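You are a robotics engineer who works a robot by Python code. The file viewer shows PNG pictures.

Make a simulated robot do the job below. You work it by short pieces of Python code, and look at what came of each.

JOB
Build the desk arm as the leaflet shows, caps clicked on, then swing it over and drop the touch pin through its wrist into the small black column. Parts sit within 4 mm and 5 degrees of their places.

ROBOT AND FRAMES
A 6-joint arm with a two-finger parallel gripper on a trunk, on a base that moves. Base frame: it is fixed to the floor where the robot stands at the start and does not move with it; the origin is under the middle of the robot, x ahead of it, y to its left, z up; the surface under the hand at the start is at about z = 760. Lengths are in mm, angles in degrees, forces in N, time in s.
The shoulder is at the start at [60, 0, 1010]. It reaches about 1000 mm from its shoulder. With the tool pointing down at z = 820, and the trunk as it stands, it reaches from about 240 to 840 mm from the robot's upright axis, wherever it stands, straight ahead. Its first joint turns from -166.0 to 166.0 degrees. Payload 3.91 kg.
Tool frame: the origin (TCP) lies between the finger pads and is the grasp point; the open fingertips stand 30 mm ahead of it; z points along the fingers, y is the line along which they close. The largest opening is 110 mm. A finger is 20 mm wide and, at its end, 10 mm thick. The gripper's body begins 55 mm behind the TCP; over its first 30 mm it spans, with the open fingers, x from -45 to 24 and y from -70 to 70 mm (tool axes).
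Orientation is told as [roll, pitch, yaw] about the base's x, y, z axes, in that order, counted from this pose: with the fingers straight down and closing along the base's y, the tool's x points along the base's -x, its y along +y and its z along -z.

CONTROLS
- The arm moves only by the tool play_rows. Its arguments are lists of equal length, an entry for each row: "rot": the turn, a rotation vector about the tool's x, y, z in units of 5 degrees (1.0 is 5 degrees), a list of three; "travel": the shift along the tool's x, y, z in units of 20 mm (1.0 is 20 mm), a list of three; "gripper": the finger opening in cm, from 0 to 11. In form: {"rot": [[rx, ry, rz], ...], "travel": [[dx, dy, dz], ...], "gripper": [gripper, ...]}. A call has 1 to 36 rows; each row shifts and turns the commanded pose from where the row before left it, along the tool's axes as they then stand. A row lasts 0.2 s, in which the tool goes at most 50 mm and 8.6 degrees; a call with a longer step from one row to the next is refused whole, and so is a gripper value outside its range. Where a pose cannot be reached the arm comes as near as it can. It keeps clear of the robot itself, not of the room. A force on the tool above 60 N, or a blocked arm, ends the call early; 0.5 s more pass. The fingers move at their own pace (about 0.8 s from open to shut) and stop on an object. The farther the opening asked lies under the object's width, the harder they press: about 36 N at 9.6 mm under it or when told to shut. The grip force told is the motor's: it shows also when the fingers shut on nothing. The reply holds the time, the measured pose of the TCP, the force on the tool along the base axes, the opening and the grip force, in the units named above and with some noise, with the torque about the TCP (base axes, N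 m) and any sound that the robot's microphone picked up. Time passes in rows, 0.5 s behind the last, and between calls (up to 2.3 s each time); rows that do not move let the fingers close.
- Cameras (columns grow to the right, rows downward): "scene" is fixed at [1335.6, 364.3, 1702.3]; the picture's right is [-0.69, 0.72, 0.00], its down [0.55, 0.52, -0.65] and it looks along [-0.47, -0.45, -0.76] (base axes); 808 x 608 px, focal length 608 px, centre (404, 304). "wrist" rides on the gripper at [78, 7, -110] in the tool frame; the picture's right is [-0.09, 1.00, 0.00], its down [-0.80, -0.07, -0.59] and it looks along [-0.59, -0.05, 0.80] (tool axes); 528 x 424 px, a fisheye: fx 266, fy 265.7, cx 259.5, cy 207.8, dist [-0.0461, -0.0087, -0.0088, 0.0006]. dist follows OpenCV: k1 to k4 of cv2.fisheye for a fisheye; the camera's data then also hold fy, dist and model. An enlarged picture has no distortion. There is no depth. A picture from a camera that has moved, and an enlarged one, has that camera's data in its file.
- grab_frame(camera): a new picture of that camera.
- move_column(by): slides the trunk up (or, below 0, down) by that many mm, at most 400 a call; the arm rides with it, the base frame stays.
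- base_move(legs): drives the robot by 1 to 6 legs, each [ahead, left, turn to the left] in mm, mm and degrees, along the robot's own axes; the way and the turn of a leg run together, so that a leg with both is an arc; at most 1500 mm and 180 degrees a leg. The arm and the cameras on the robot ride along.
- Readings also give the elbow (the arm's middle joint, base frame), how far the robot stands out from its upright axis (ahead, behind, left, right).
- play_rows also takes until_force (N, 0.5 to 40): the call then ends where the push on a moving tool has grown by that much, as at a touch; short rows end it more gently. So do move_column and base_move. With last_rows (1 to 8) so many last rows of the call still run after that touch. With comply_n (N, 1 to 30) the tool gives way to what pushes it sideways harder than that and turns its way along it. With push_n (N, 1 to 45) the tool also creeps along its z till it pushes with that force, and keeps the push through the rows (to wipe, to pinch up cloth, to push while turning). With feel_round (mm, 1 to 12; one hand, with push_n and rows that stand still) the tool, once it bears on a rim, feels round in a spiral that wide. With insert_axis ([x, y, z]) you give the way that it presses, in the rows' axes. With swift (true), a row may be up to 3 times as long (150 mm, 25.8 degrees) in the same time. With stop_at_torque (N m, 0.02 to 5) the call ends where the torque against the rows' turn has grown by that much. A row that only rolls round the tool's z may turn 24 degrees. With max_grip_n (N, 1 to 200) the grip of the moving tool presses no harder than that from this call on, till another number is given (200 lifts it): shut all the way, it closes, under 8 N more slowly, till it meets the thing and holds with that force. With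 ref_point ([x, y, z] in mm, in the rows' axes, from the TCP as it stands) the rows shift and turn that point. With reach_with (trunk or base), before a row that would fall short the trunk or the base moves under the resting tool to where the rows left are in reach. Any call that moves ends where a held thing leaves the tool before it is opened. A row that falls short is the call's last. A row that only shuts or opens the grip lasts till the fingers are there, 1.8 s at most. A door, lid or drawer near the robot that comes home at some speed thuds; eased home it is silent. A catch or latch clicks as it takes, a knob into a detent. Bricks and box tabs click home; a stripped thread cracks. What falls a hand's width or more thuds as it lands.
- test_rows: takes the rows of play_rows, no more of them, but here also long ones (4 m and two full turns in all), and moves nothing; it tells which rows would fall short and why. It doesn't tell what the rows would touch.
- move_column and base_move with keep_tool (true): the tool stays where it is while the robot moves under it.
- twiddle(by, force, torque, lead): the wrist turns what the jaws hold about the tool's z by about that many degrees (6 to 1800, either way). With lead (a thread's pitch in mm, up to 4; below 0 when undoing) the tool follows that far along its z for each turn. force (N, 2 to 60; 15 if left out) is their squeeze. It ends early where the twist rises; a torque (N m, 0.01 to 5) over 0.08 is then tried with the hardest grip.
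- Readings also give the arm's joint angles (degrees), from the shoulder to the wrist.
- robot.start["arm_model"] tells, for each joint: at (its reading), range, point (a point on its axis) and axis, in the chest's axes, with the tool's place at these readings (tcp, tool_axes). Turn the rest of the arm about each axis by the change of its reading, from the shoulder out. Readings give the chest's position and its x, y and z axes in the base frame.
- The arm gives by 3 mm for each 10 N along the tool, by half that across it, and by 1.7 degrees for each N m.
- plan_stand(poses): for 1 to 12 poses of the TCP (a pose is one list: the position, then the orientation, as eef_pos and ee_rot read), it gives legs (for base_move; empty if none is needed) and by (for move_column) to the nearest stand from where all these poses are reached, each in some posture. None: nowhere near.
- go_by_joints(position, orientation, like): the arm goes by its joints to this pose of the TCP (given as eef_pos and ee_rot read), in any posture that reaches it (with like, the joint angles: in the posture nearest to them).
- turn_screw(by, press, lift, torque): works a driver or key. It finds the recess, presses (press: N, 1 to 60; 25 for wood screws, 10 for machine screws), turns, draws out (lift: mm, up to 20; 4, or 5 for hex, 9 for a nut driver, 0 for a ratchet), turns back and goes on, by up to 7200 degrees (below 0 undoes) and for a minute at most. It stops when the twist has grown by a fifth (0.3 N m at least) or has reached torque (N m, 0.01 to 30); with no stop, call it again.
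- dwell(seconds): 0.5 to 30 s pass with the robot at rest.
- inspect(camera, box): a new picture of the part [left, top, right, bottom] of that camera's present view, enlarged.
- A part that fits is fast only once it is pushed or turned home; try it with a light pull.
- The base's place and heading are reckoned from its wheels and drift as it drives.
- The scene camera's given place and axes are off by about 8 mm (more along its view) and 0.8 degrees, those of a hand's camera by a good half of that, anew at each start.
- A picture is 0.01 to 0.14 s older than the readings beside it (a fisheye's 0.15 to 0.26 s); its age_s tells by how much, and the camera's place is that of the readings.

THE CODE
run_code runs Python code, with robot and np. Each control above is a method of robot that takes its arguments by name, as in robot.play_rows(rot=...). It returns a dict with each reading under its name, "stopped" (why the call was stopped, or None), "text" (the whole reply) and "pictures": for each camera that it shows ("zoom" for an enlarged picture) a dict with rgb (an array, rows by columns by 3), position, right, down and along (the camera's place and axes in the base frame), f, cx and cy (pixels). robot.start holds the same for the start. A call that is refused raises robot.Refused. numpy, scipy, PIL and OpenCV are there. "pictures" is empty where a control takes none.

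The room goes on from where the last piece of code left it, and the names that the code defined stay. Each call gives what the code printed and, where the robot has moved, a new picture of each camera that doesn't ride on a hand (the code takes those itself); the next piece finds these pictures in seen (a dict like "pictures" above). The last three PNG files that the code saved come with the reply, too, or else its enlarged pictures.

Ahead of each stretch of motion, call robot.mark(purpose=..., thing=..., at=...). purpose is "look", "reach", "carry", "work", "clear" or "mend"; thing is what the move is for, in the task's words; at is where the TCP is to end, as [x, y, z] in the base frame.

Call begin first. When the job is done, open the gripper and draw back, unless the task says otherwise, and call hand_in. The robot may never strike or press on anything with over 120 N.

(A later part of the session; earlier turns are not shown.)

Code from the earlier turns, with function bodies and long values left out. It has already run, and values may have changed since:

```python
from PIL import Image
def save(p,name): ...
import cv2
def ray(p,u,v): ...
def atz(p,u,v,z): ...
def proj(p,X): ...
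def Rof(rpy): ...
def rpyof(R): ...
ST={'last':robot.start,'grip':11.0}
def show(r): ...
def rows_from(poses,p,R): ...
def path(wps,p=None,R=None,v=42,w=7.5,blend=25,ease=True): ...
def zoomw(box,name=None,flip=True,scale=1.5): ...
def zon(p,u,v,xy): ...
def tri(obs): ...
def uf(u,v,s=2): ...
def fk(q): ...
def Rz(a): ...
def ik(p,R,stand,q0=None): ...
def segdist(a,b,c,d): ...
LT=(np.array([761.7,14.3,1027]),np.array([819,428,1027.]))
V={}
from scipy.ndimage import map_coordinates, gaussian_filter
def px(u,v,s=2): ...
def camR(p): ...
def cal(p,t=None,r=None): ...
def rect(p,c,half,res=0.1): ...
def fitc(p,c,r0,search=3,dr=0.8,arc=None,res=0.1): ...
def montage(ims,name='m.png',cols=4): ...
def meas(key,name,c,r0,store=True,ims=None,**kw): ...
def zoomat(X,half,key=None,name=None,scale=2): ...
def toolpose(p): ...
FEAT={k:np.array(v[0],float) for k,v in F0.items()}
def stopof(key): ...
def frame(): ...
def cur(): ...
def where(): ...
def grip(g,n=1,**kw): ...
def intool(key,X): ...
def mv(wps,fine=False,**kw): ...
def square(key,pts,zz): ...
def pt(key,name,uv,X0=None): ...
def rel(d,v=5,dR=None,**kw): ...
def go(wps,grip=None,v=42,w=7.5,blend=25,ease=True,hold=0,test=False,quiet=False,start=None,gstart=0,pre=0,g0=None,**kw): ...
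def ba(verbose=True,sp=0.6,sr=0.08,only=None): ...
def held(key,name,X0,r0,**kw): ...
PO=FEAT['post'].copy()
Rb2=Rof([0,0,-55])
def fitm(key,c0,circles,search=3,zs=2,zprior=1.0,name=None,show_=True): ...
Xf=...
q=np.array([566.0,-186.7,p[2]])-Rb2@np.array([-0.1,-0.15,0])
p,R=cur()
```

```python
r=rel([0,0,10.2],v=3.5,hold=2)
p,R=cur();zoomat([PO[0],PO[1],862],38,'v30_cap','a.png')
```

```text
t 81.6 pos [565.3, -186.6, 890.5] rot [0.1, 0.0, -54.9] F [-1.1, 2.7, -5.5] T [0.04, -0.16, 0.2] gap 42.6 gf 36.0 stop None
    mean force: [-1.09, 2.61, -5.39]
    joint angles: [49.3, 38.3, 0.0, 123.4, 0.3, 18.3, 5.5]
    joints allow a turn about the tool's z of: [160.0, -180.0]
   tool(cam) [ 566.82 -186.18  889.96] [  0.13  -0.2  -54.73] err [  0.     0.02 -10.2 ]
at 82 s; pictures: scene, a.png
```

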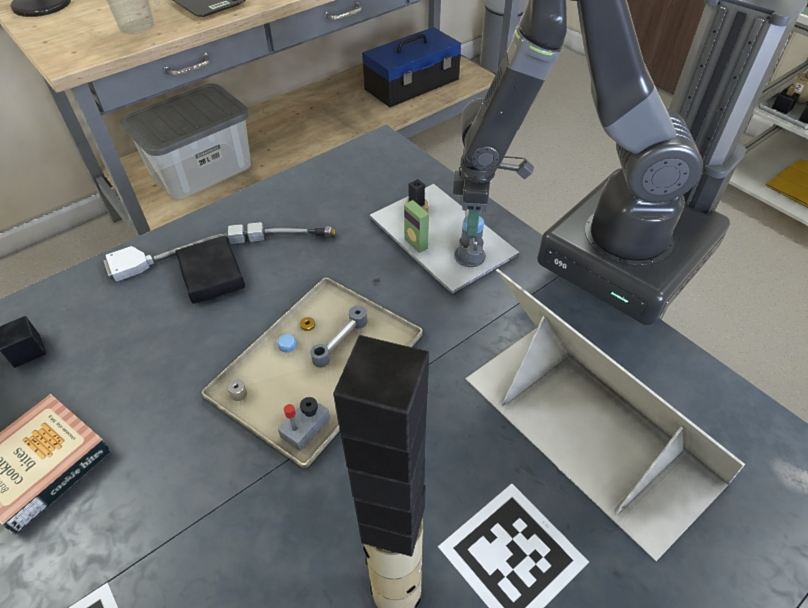

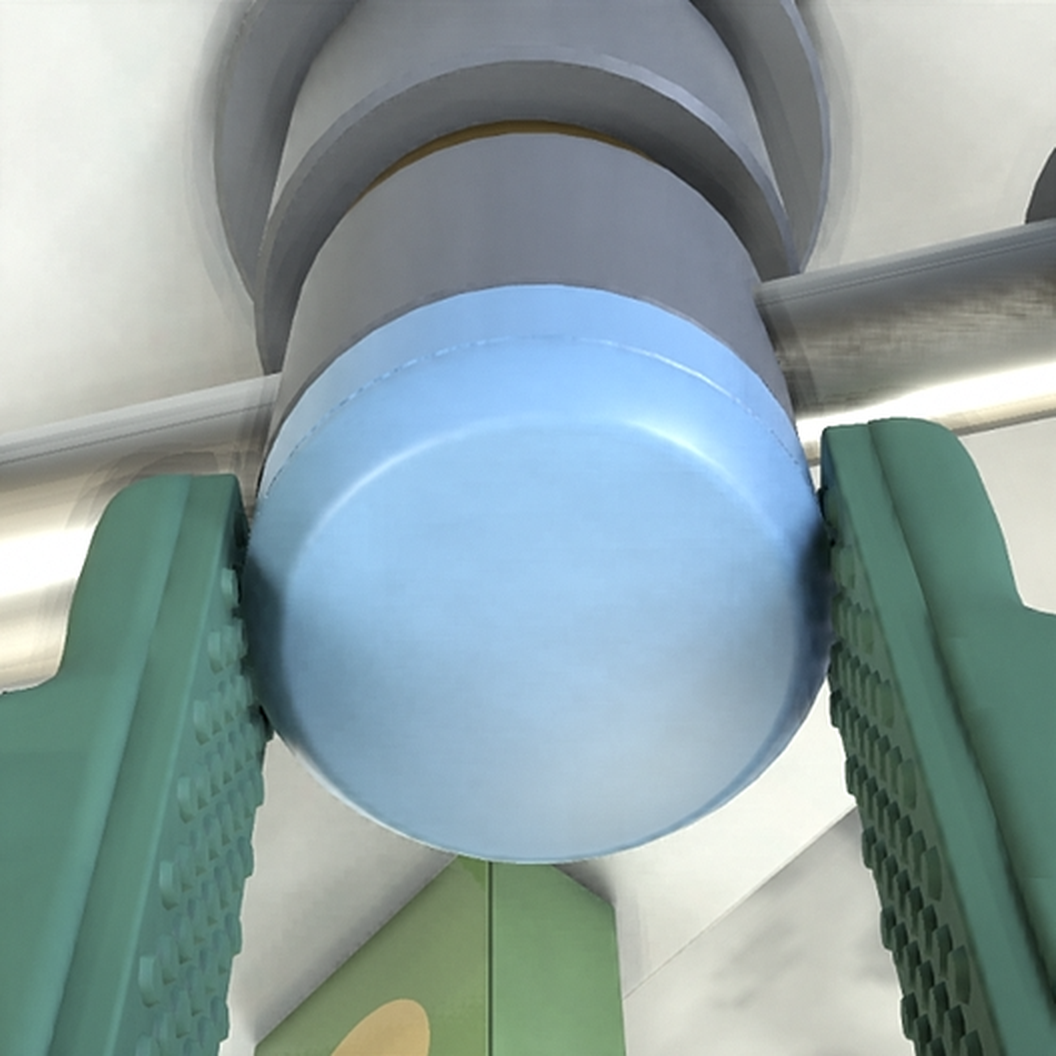

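```python
p,R=cur();ST['cmd']=None
WT=FEAT['wt'];Rt=Rof([0,-15,-20]);print(WT)
hd=Rz(-20)[:,0]
Gw=np.array([WT[0],WT[1],795.8])-5.3*hd
pre_=Gw-Rt[:,2]*0+np.array([-4,1.5,42])
for yw in (0,20,44): print(yw,ik([608-5,-144-3,890],Rof([0,-15,yw]),(361,77,0.3,75))[0])
q_,e_,pts=ik(Gw,Rt,(361,77,0.3,75));print(q_,e_,min(segdist(pts[1],pts[3],*LT),segdist(pts[3],pts[4],*LT)))
robot.mark(purpose='clear',thing='big cap',at=[p[0],p[1],925])
r=mv([([p[0],p[1],925],R)],grip=5.6,pre=1,v=30)
zoomat([PO[0],PO[1],862],38,'v31_cap','a.png');zoomat([608,-144,855],26,'v31_stub');zoomat([474,-273,880],45,'v31_elb','b.png')
robot.mark(purpose='reach',thing='weight',at=pre_.tolist())
r=mv([([650,-200,935],Rof([0,-2,-50])),([1040,-255,900],Rof([0,-13,-24])),(pre_,Rt)],blend=40,grip=4.4)
zoomat(WT,30,'v32_wt','c.png')
ims=[];Xw,_=meas('v32_wt','wt',WT,15,ims=ims,dr=.2,search=4)
```

```text
[1119.   -274.08  785.63]
0 [ 50.21  36.72   0.   122.42  46.38  15.8  -94.21]
20 [  51.2    37.42    0.    120.5    40.6    22.   -108.76]
44 [  50.69   38.45    0.    118.2    32.68   28.44 -123.97]
[22.33 81.78  0.   33.91  0.63 49.32 -2.39] 1.0228633904942092e-06 159.28134492956588
t 83.4 pos [564.6, -189.4, 927.0] rot [-0.3, -0.1, -54.9] F [-0.4, 0.3, -0.3] T [-0.01, 0.01, 0.0] gap 56.5 gf 0.1 stop None
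    joint angles: [49.4, 31.3, 0.0, 122.7, -0.6, 25.9, 6.2]
    joints allow a turn about the tool's z of: [160.0, -180.0]
   tool(cam) [ 564.1  -188.73  927.28] [ -0.22  -0.18 -54.85] err [-2.72 -2.55  2.28]
t 87.6 pos [1109.6, -272.5, 833.8] rot [0.1, -14.2, -20.3] F [0.3, 0.6, 0.3] T [0.0, 0.0, -0.01] gap 43.6 gf 0.0 stop None
    joint angles: [22.6, 77.3, 0.0, 36.9, 0.7, 51.4, -2.3]
    joints allow a turn about the tool's z of: [170.0, -170.0]
   tool(cam) [1108.77 -272.54  833.69] [ -0.03 -14.41 -20.41] err [-1.25 -1.78 -4.11]
v32_wt    wt       [1118.82 -275.05  785.63] r 15.21 res 0.05
at 88 s; pictures: scene, a.png, b.png, c.png
```

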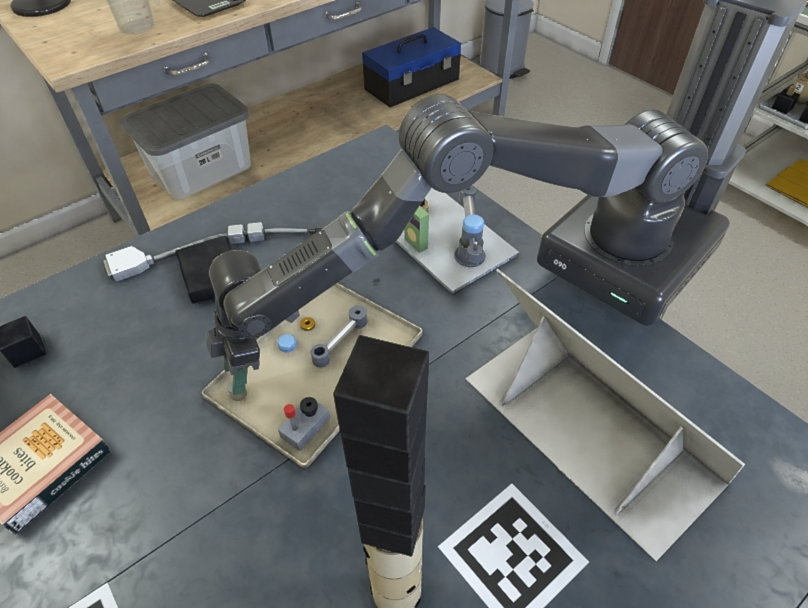

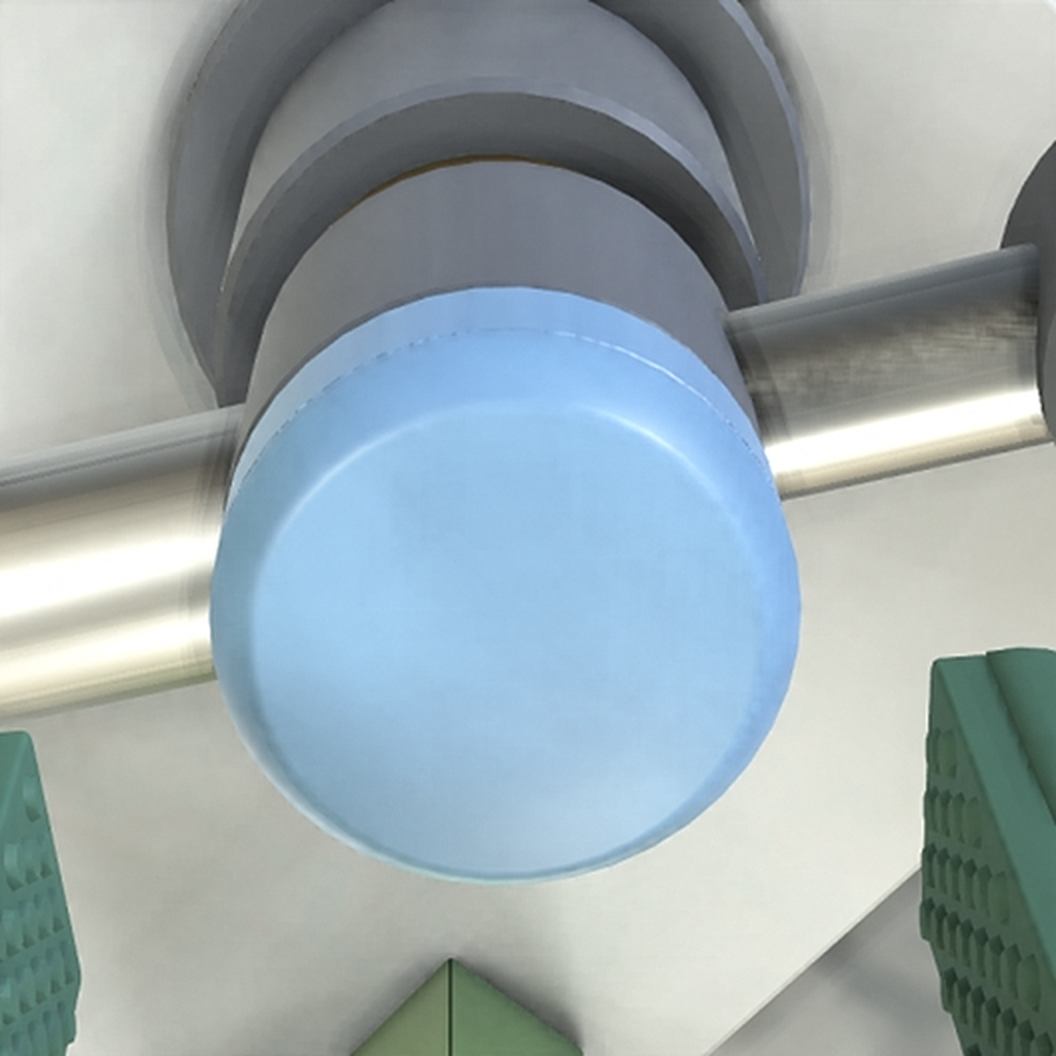

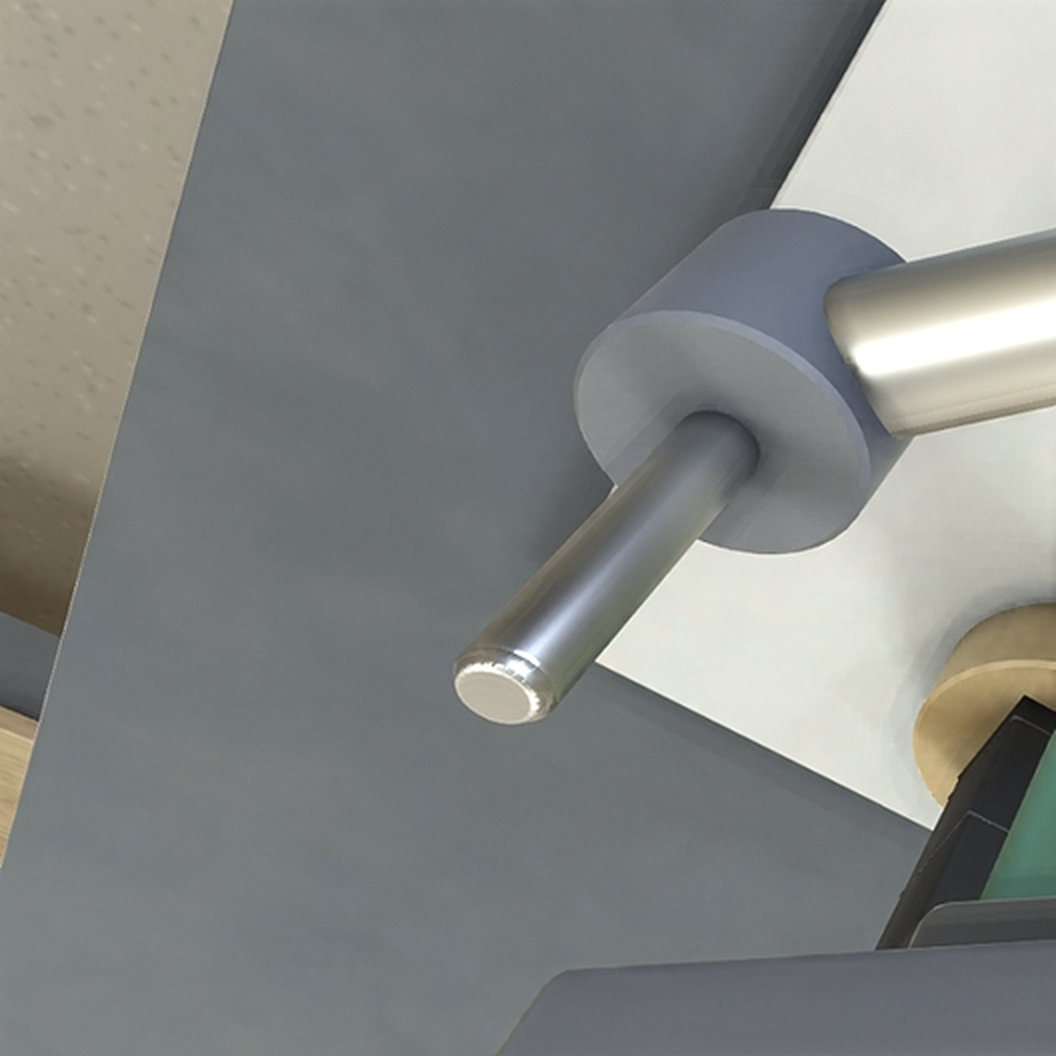

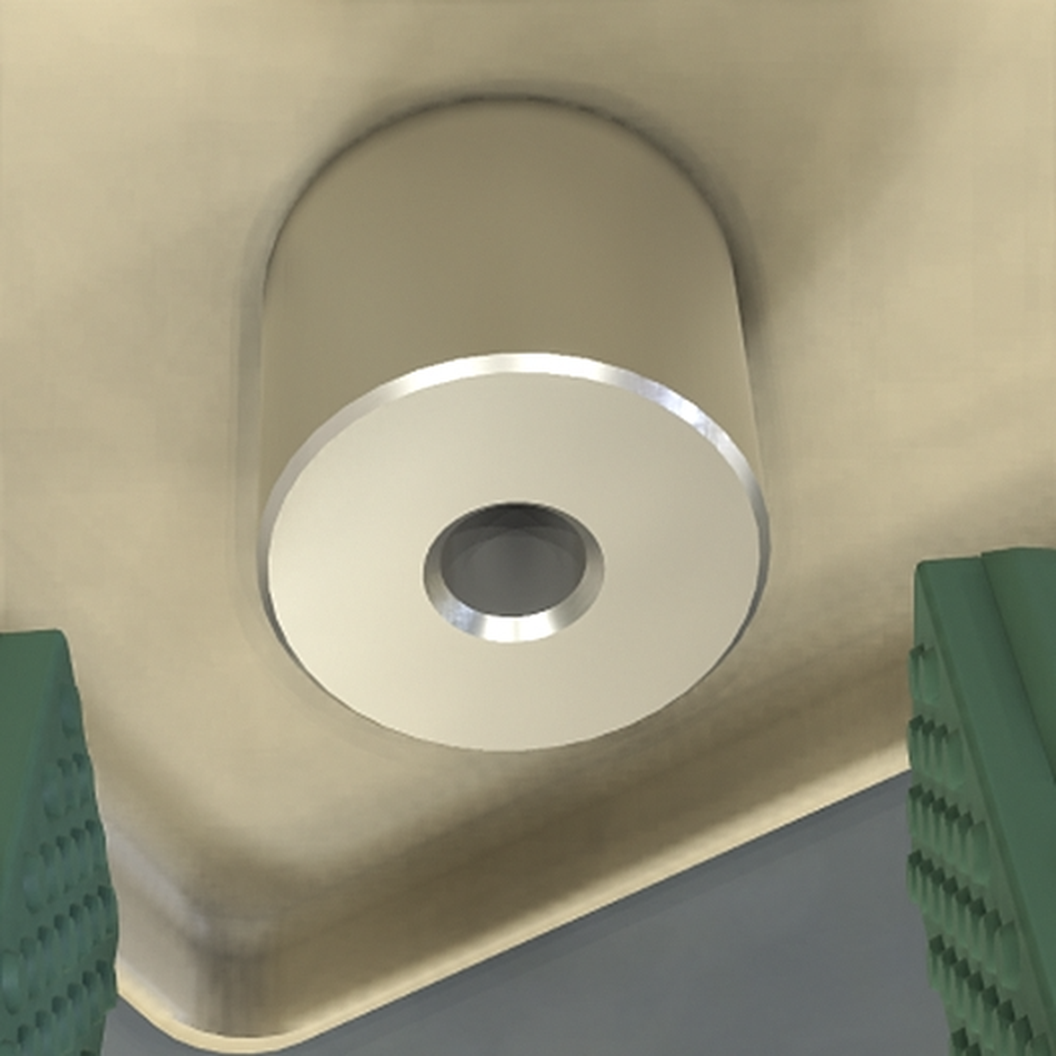

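```python
IMS=[];Xs,_=held('v32_wt','wt',WT,15.03,dr=.3)
Xb,_=meas('v32_wt','wtb',[*Xs[:2],763],15,store=False,dr=0,search=3,arc=(95,225),ims=IMS)
Gw=np.array([Xs[0],Xs[1],797.0])-5.3*hd
robot.mark(purpose='reach',thing='weight',at=Gw.tolist())
r=mv([(Gw,Rt)],fine=True,v=16)
r=grip(0,n=2);p,R=where()
zoomat(WT,30,'v33_wt','a.png')
Xs,_=held('v33_wt','wt',Xs,15.03,dr=.3);hw=intool('v33_wt',Xs);upw=R.T@np.array([0,0,1.]);print(hw,upw)
Xb,_=meas('v33_wt','wtb',[*Xs[:2],Xs[2]-24.5],15,store=False,dr=0,search=3,arc=(95,225),ims=IMS)
montage(IMS)
```

```text
v32_wt wt at given z [1118.82 -275.06  785.63] r 15.21 res 0.06 | by radius [1117.58 -274.56  787.2 ] tool [ 2.9   1.2  47.26] | tool at given z [ 1.99  1.17 49.12]
v32_wt    wtb      [1116.57 -274.27  763.  ] r 15.00 res 0.05
t 88.9 pos [1111.6, -271.8, 797.9] rot [-0.2, -14.9, -19.7] F [-0.1, 0.1, 1.4] T [0.0, 0.01, 0.0] gap 43.6 gf 0.1 stop None
    joint angles: [22.6, 80.7, 0.0, 35.6, 0.5, 48.6, -2.7]
    joints allow a turn about the tool's z of: [170.0, -170.0]
   tool(cam) [1111.34 -272.34  798.98] [ -0.3  -14.99 -19.68] err [-1.26  0.41  1.98]
t 89.8 pos [1111.5, -272.2, 797.6] rot [0.2, -14.9, -19.8] F [-0.2, 0.4, -0.3] T [-0.04, 0.02, 0.01] gap 28.5 gf 36.3 stop None
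    mean force: [-0.26, 0.23, 0.2]
    joint angles: [22.7, 80.8, 0.0, 35.4, 1.1, 48.8, -3.1]
    joints allow a turn about the tool's z of: [170.0, -170.0]
   tool(cam) [1111.97 -273.39  797.89] [  0.13 -14.98 -19.89]
v33_wt wt at given z [1119.77 -276.29  787.2 ] r 15.18 res 0.06 | by radius [1118.7  -275.87  788.18] tool [-4.42 -0.07 11.24] | tool at given z [-5.28 -0.11 12.48]
[-4.42 -0.07 11.24] [-0.26  0.   -0.97]
v33_wt    wtb      [1118.41 -275.71  763.68] r 15.00 res 0.01
at 90 s; pictures: scene, a.png, m.png
```

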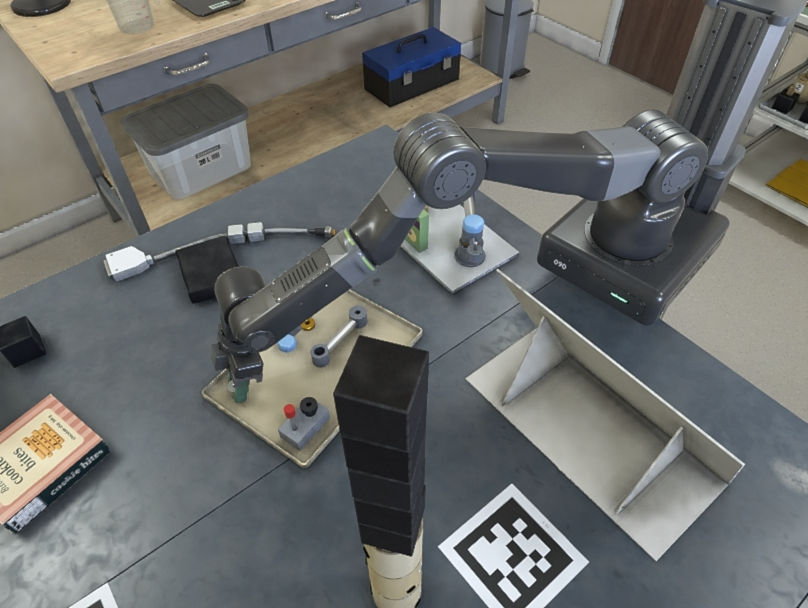

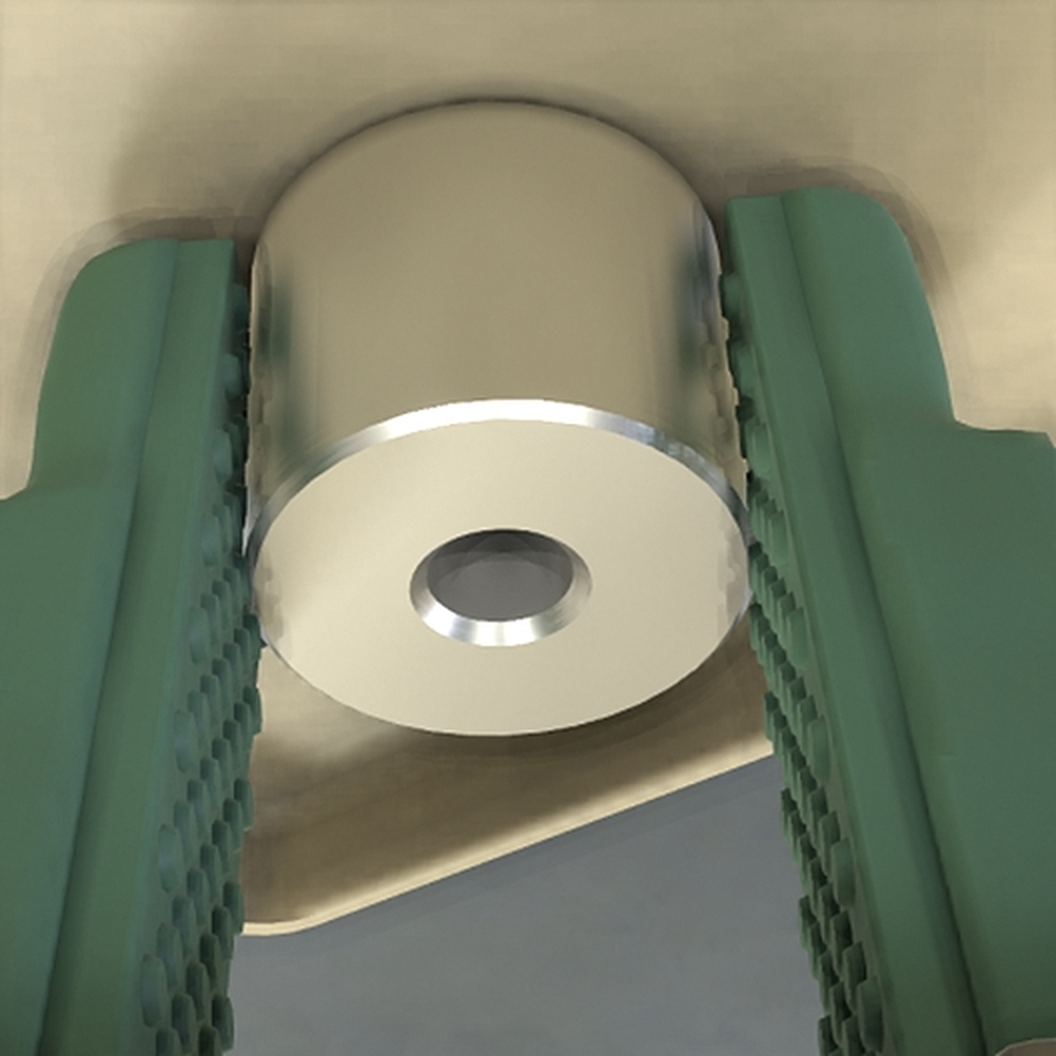

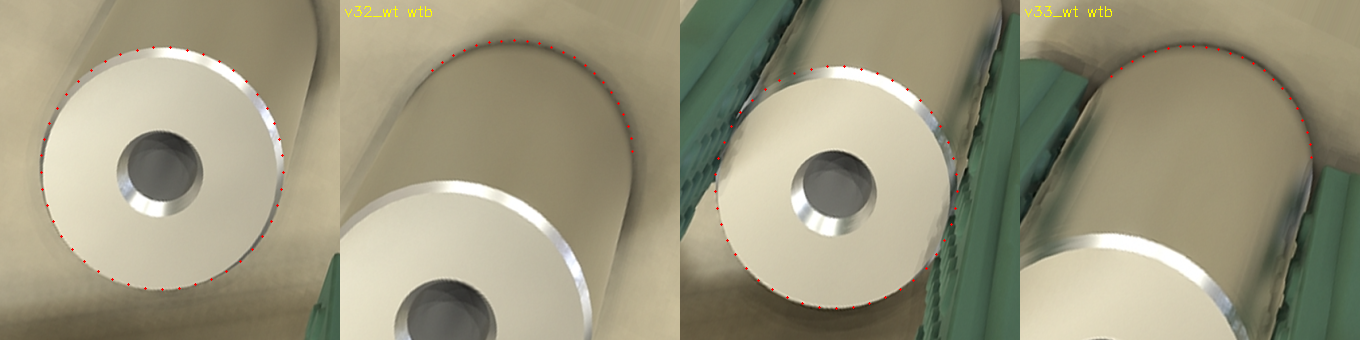

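```python
ims=[];Xst,_=meas('v31_stub','shubS',[608.6,-144,850.3],16,ims=ims,dr=.3,search=5)
Xel,_=meas('v31_elb','ehubS',[474,-273,856],18,ims=ims,dr=.3,search=6)
Xc=fitm('v31_cap',[565,-186],[(26,814.85,(50,195)),(25.2,815.65,(50,195)),(22,826.8,(70,180))],search=3,zs=1.5)
print('arm dir',np.degrees(np.arctan2(*(Xel-Xc)[1::-1])),np.degrees(np.arctan2(*(Xc-Xst)[1::-1])),np.linalg.norm((Xel-Xc)[:2]),np.linalg.norm((Xst-Xc)[:2]))
montage(ims)
SB=np.array([*(FEAT['post'][:2]+(Xst-Xc)[:2]),869.5])
Rt2=Rof([0,-15,30]);wb=hw-25.4*upw
tg=SB+[0,0,8]-Rt2@wb;print(tg)
p,R=cur()
wps=[([p[0],p[1],840],Rt),([1040,-255,915],Rof([0,-15,-14])),([660,-170,945],Rof([0,-15,27])),([tg[0],tg[1],935],Rt2),(tg,Rt2)]
t=mv(wps,v=36,blend=24,test=True)
if 'every row' in t['text']:
    robot.mark(purpose='carry',thing='weight',at=[tg[0],tg[1],tg[2]-26])
    r=mv(wps,v=36,blend=24)
    p,R=cur();zoomat(SB+[0,0,8],36,'v34_wt','a.png')
    IMS=[];Xs,_=held('v34_wt','wt',p+R@hw,15.03,dr=.3)
```

```text
v31_stub  shubS    [ 608.07 -144.94  850.3 ] r 16.08 res 0.05
v31_elb   ehubS    [ 473.23 -273.67  856.  ] r 17.97 res 0.06
v31_cap -1.5:0.996(564.5,-186.8) -1.0:0.999(564.5,-186.8) -0.5:1.000(564.4,-186.7) +0.0:0.996(564.4,-186.6) +0.5:0.987(564.2,-186.4) +1.0:0.974(564.2,-186.4) +1.5:0.962(564.1,-186.3)
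arm dir -136.33532985737125 -136.30990885206344 126.03173003342398 60.38752189255964
[ 602.88 -147.22  912.61]
19 every row is in reach
t 94.8 pos [602.4, -149.4, 914.3] rot [0.1, -14.8, 29.8] F [-0.1, 0.3, -1.1] T [0.01, -0.01, 0.02] gap 28.5 gf 35.9 stop None
    joint angles: [50.9, 33.4, 0.0, 119.8, 31.9, 28.2, -108.8]
    joints allow a turn about the tool's z of: [280.0, -60.0]
   tool(cam) [ 601.5  -148.79  912.89] [  0.16 -14.7   29.69] err [-1.38 -1.57  0.27]
v34_wt wt at given z [ 607.62 -145.35  903.14] r 14.94 res 0.05 | by radius [ 608.23 -145.03  902.54] tool [-4.84 -0.1  11.97] | tool at given z [-4.32 -0.07 11.21]
at 95 s; pictures: scene, m.png, a.png
```

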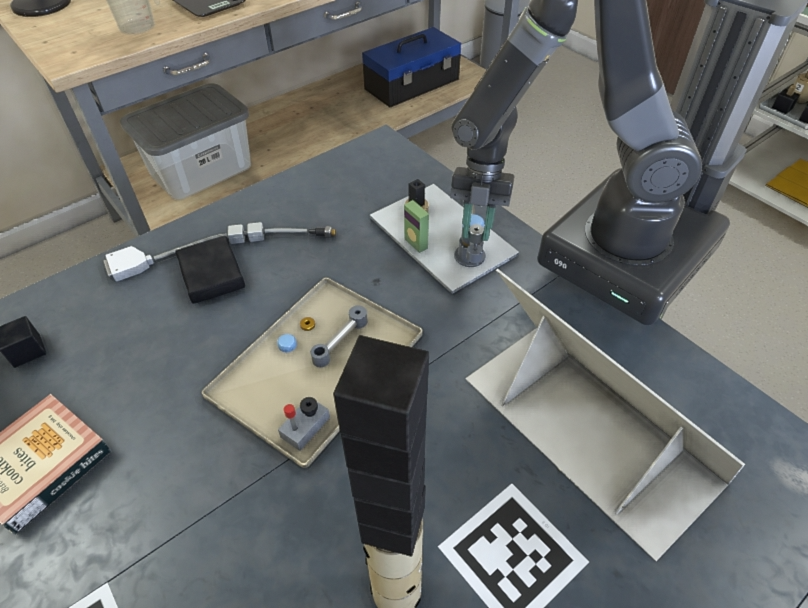

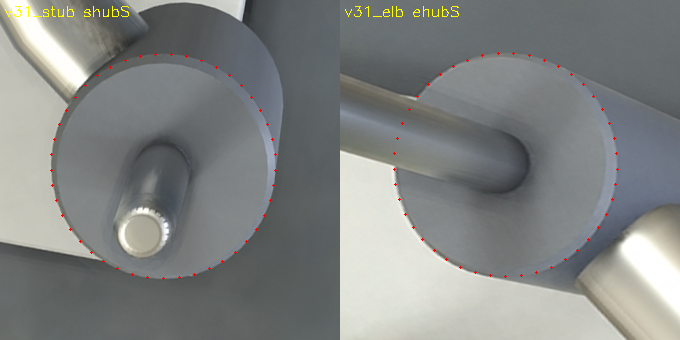

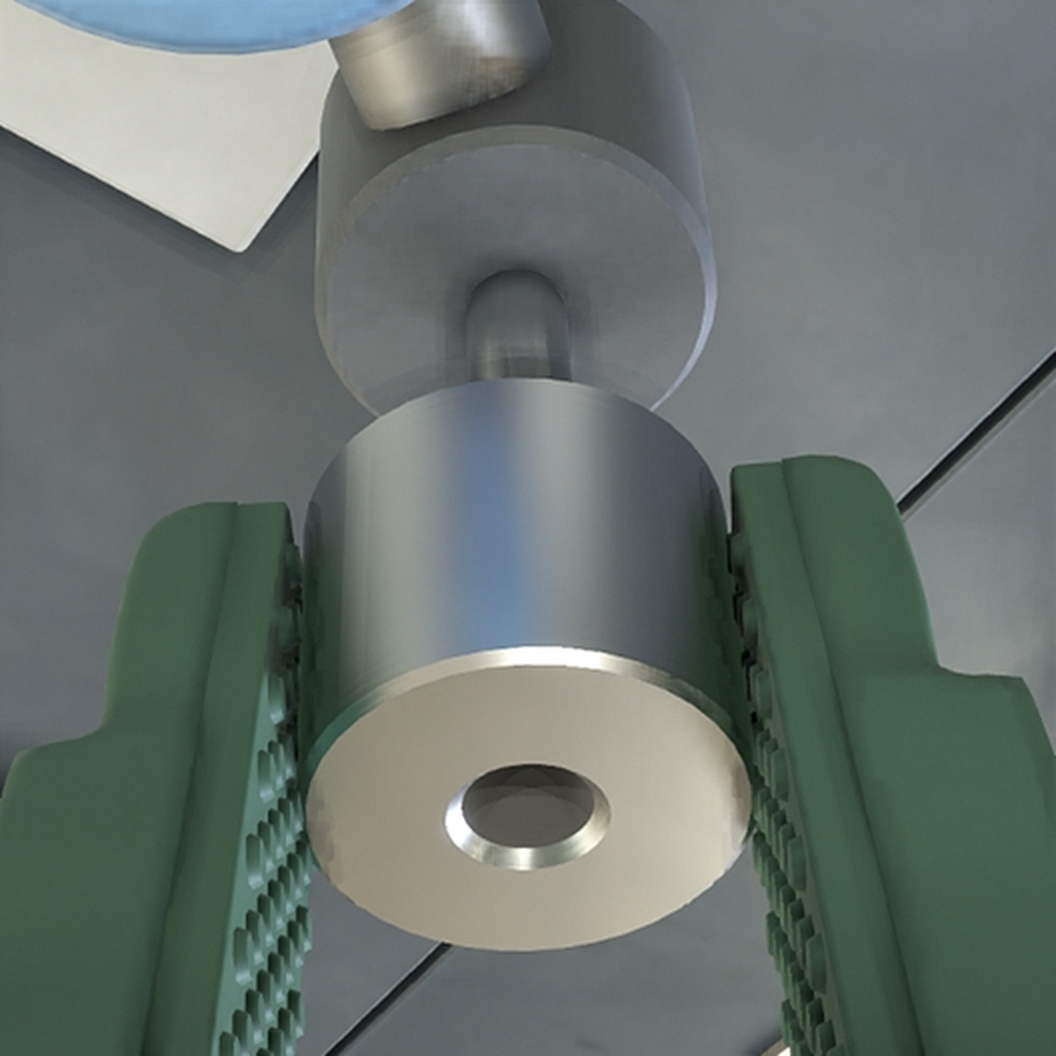

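```python
p,R=cur();Wt=p+R@hw
Xs_=fitm('v34_wt',[608.7,-144.3],[(16,850.3,(75,345)),(15.2,851.1,(100,320)),(4,851.1,(125,295)),(16,826.8,(125,165))],search=2.5,zs=2.5,name='a.png');print(Xs_)
Xw_=fitm('v34_wt',Wt[:2],[(15,Wt[2],(110,310)),(14.2,Wt[2]+.8,(0,360)),(5.3,Wt[2]+.8,(0,360)),(15,Wt[2]-24.4,(135,285))],search=2.5,zs=2,name='b.png');print(Xw_,Wt)
```

```text
v34_wt -2.5:0.919(608.6,-143.7) -2.0:0.962(608.4,-143.8) -1.5:0.993(608.1,-144.0) -1.0:1.000(607.7,-144.2) -0.5:0.993(607.4,-144.4) +0.0:0.975(607.1,-144.6) +0.5:0.941(606.9,-144.8) +1.0:0.906(606.6,-145.0) +1.5:0.885(606.3,-145.2) +2.0:0.853(606.1,-145.4) +2.5:0.763(606.1,-145.7)
[ 607.7  -144.15   -1.  ]
v34_wt -2.0:0.759(609.4,-144.1) -1.5:0.817(609.0,-144.5) -1.0:0.877(608.5,-144.8) -0.5:0.934(608.0,-145.1) +0.0:0.973(607.5,-145.4) +0.5:1.000(607.0,-145.7) +1.0:0.971(606.6,-145.9) +1.5:0.898(606.2,-146.2) +2.0:0.825(605.8,-146.4)
[ 607.01 -145.69    0.5 ] [ 607.71 -145.29  903.14]
at 95 s; pictures: a.png, b.png
```

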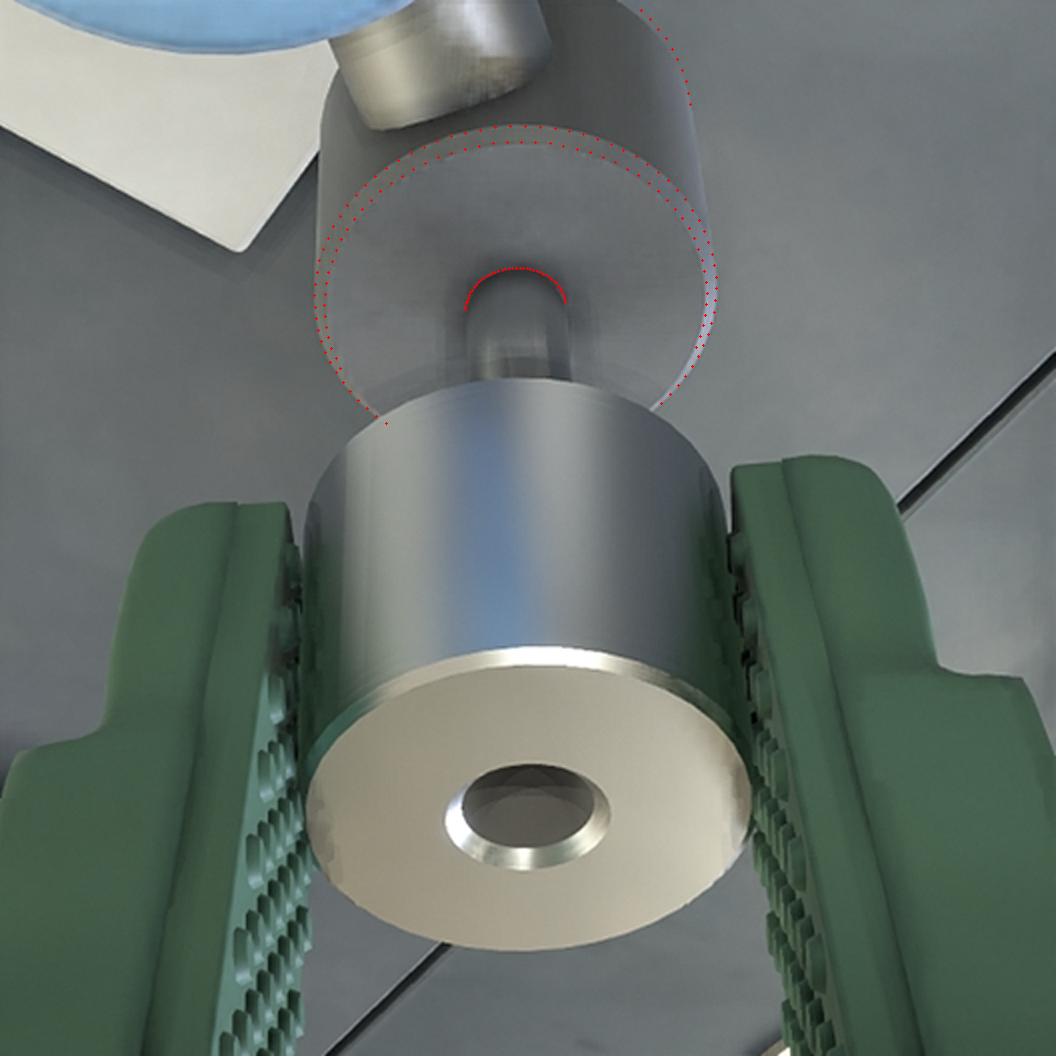

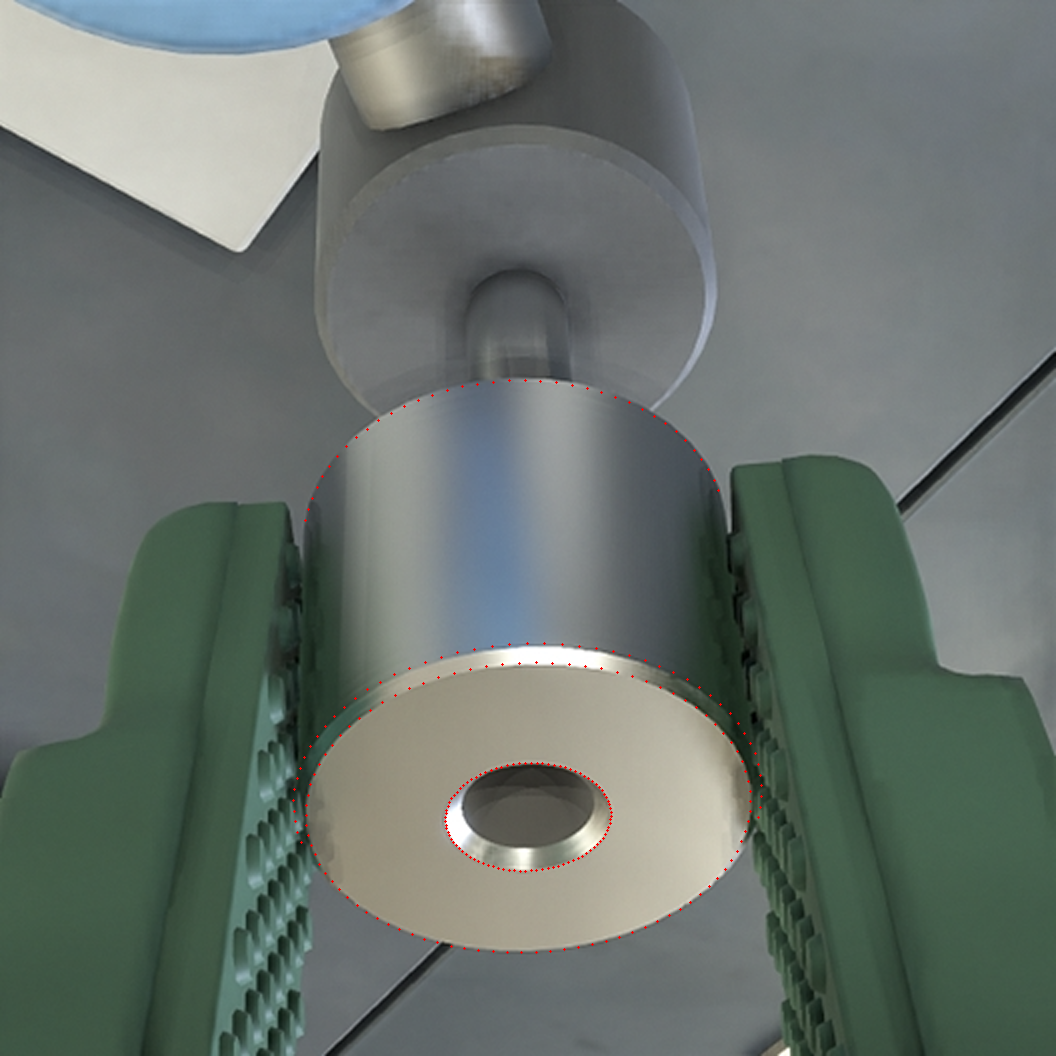

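```python
p,R=cur();d=np.array([0.6,1.45,0])
r=mv([(p+d+[0,0,-5],R),(p+d+[0,0,-32],R)],fine=True,v=4,blend=2,until_force=7)
p,R=cur();zoomat(SB+[0,0,-8],36,'v35_wt','a.png')
```

```text
t 97.3 pos [603.7, -148.7, 884.8] rot [0.5, -15.2, 29.8] F [-0.1, 0.0, 0.1] T [-0.01, 0.0, -0.03] gap 28.5 gf 35.8 stop stopped in row 10: the force on the tool changed by as much as was asked; the commanded pose now lies on the row's line, as far along as the tool got
    joint angles: [51.9, 38.9, 0.0, 119.1, 38.0, 24.8, -116.5]
    joints allow a turn about the tool's z of: [290.0, -50.0]
    stopped in row 10: the force on the tool changed by as much as was asked; the commanded pose now lies on the row's line, as far along as the tool got
   tool(cam) [ 603.06 -147.74  884.74] [  0.38 -15.24  29.74] err [ 0.97 -0.4   3.86]
at 97 s; pictures: scene, a.png
```

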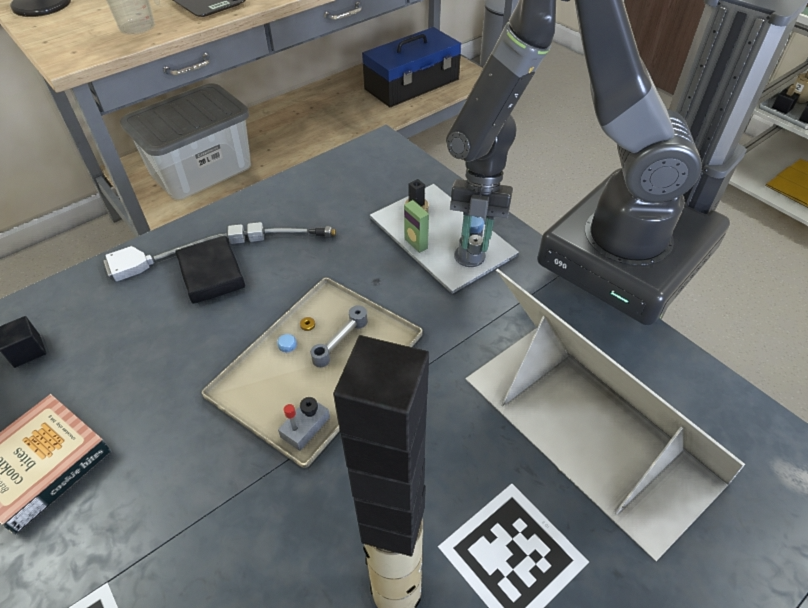

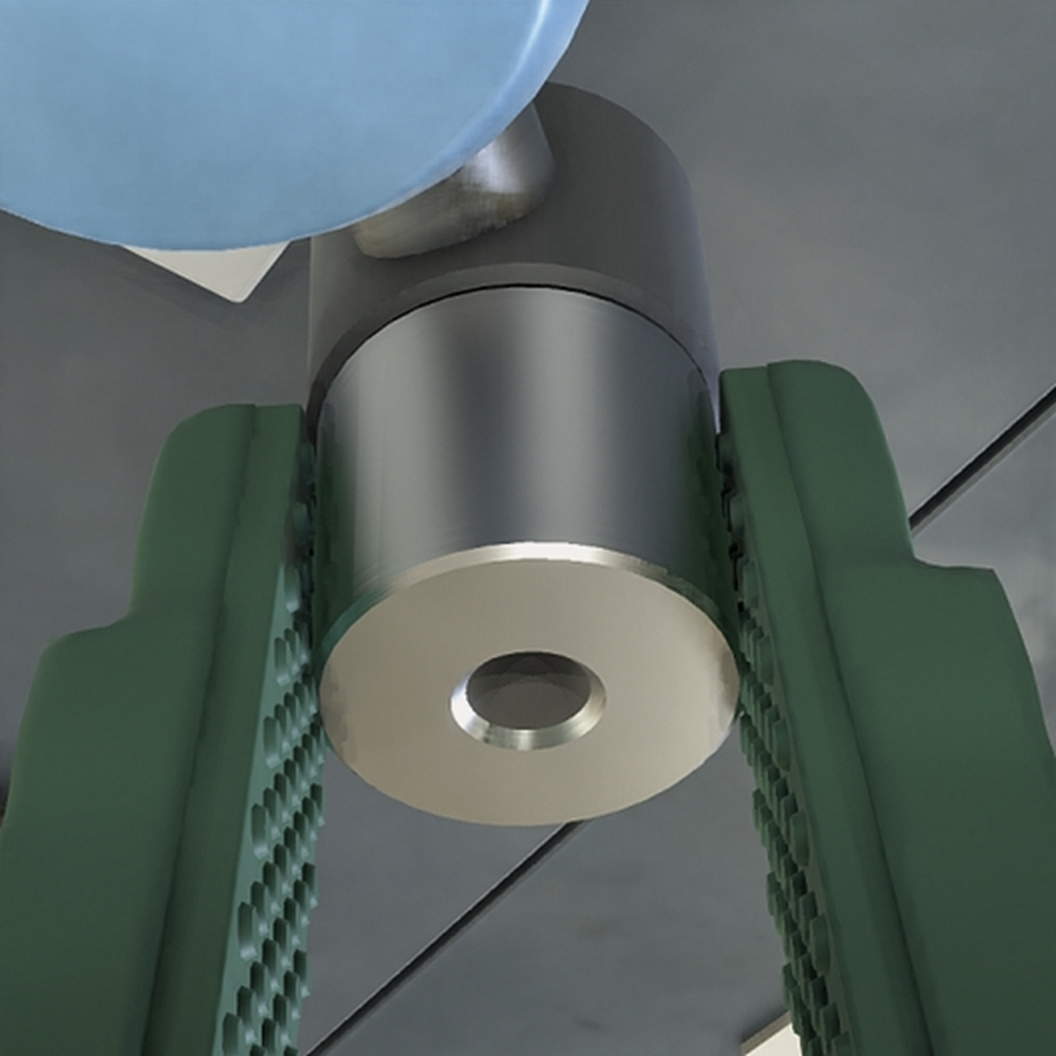

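```python
c=cal(V['v3_a']);print('rim',atz(c,*px(290,790),772),atz(c,*px(335,775),762),FEAT['sw'])
p,R=cur();ST['cmd']=None
SW=FEAT['sw'];Rs2=Rof([0,0,-20])
robot.mark(purpose='clear',thing='weight',at=[p[0]-4,p[1]-2,925])
r=mv([([p[0]-4,p[1]-2,925],R)],grip=4.3,pre=1,v=30)
zoomat(SB+[0,0,-8],40,'v36_wt','a.png')
robot.mark(purpose='reach',thing='small washer',at=[SW[0],SW[1],825])
r=mv([([660,-175,932],Rof([0,-12,22])),([SW[0]-28,SW[1]+12,875],Rof([0,0,-17])),([SW[0],SW[1],825],Rs2)],blend=30)
zoomat(SW,28,'v37_sw','b.png')
WASH=lambda r,z,h,cam:[(r,z,(cam-110,cam+110)),(r-.8,z+.8,(0,360)),(h,z+.8,(0,360))]
X_=fitm('v37_sw',SW[:2],WASH(15,770.7,6.3,160),search=3,zs=2,name='b.png');print(X_)
```

```text
rim [ 941.79 -352.37  772.  ] [ 939.84 -343.65  762.  ] [ 926.13 -303.92  770.66]
t 99.0 pos [599.6, -150.3, 925.3] rot [0.4, -15.1, 29.7] F [-0.2, 0.0, -0.2] T [0.06, -0.05, -0.03] gap 43.7 gf 0.0 stop None
    joint angles: [51.8, 31.2, 0.0, 119.8, 30.5, 30.6, -107.9]
    joints allow a turn about the tool's z of: [280.0, -60.0]
   tool(cam) [ 597.86 -150.47  925.49] [  0.47 -15.32  29.77] err [-1.21 -0.73  0.49]
t 102.2 pos [925.6, -302.0, 825.2] rot [-0.4, 0.2, -20.0] F [0.0, 0.6, 0.7] T [0.03, -0.01, 0.02] gap 43.7 gf 0.1 stop None
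    joint angles: [31.2, 67.3, 0.0, 61.9, -0.6, 50.8, -10.4]
    joints allow a turn about the tool's z of: [180.0, -160.0]
   tool(cam) [ 925.16 -301.82  824.47] [ -0.46   0.14 -20.1 ] err [-0.97  2.1  -0.53]
v37_sw -2.0:0.713(927.5,-304.3) -1.5:0.768(927.3,-304.3) -1.0:0.820(927.1,-304.2) -0.5:0.886(926.9,-304.1) +0.0:0.950(926.7,-304.0) +0.5:0.990(926.5,-303.9) +1.0:1.000(926.3,-303.8) +1.5:0.982(926.1,-303.7) +2.0:0.936(925.9,-303.6)
[ 926.33 -303.82    1.  ]
at 102 s; pictures: scene, a.png, b.png
```

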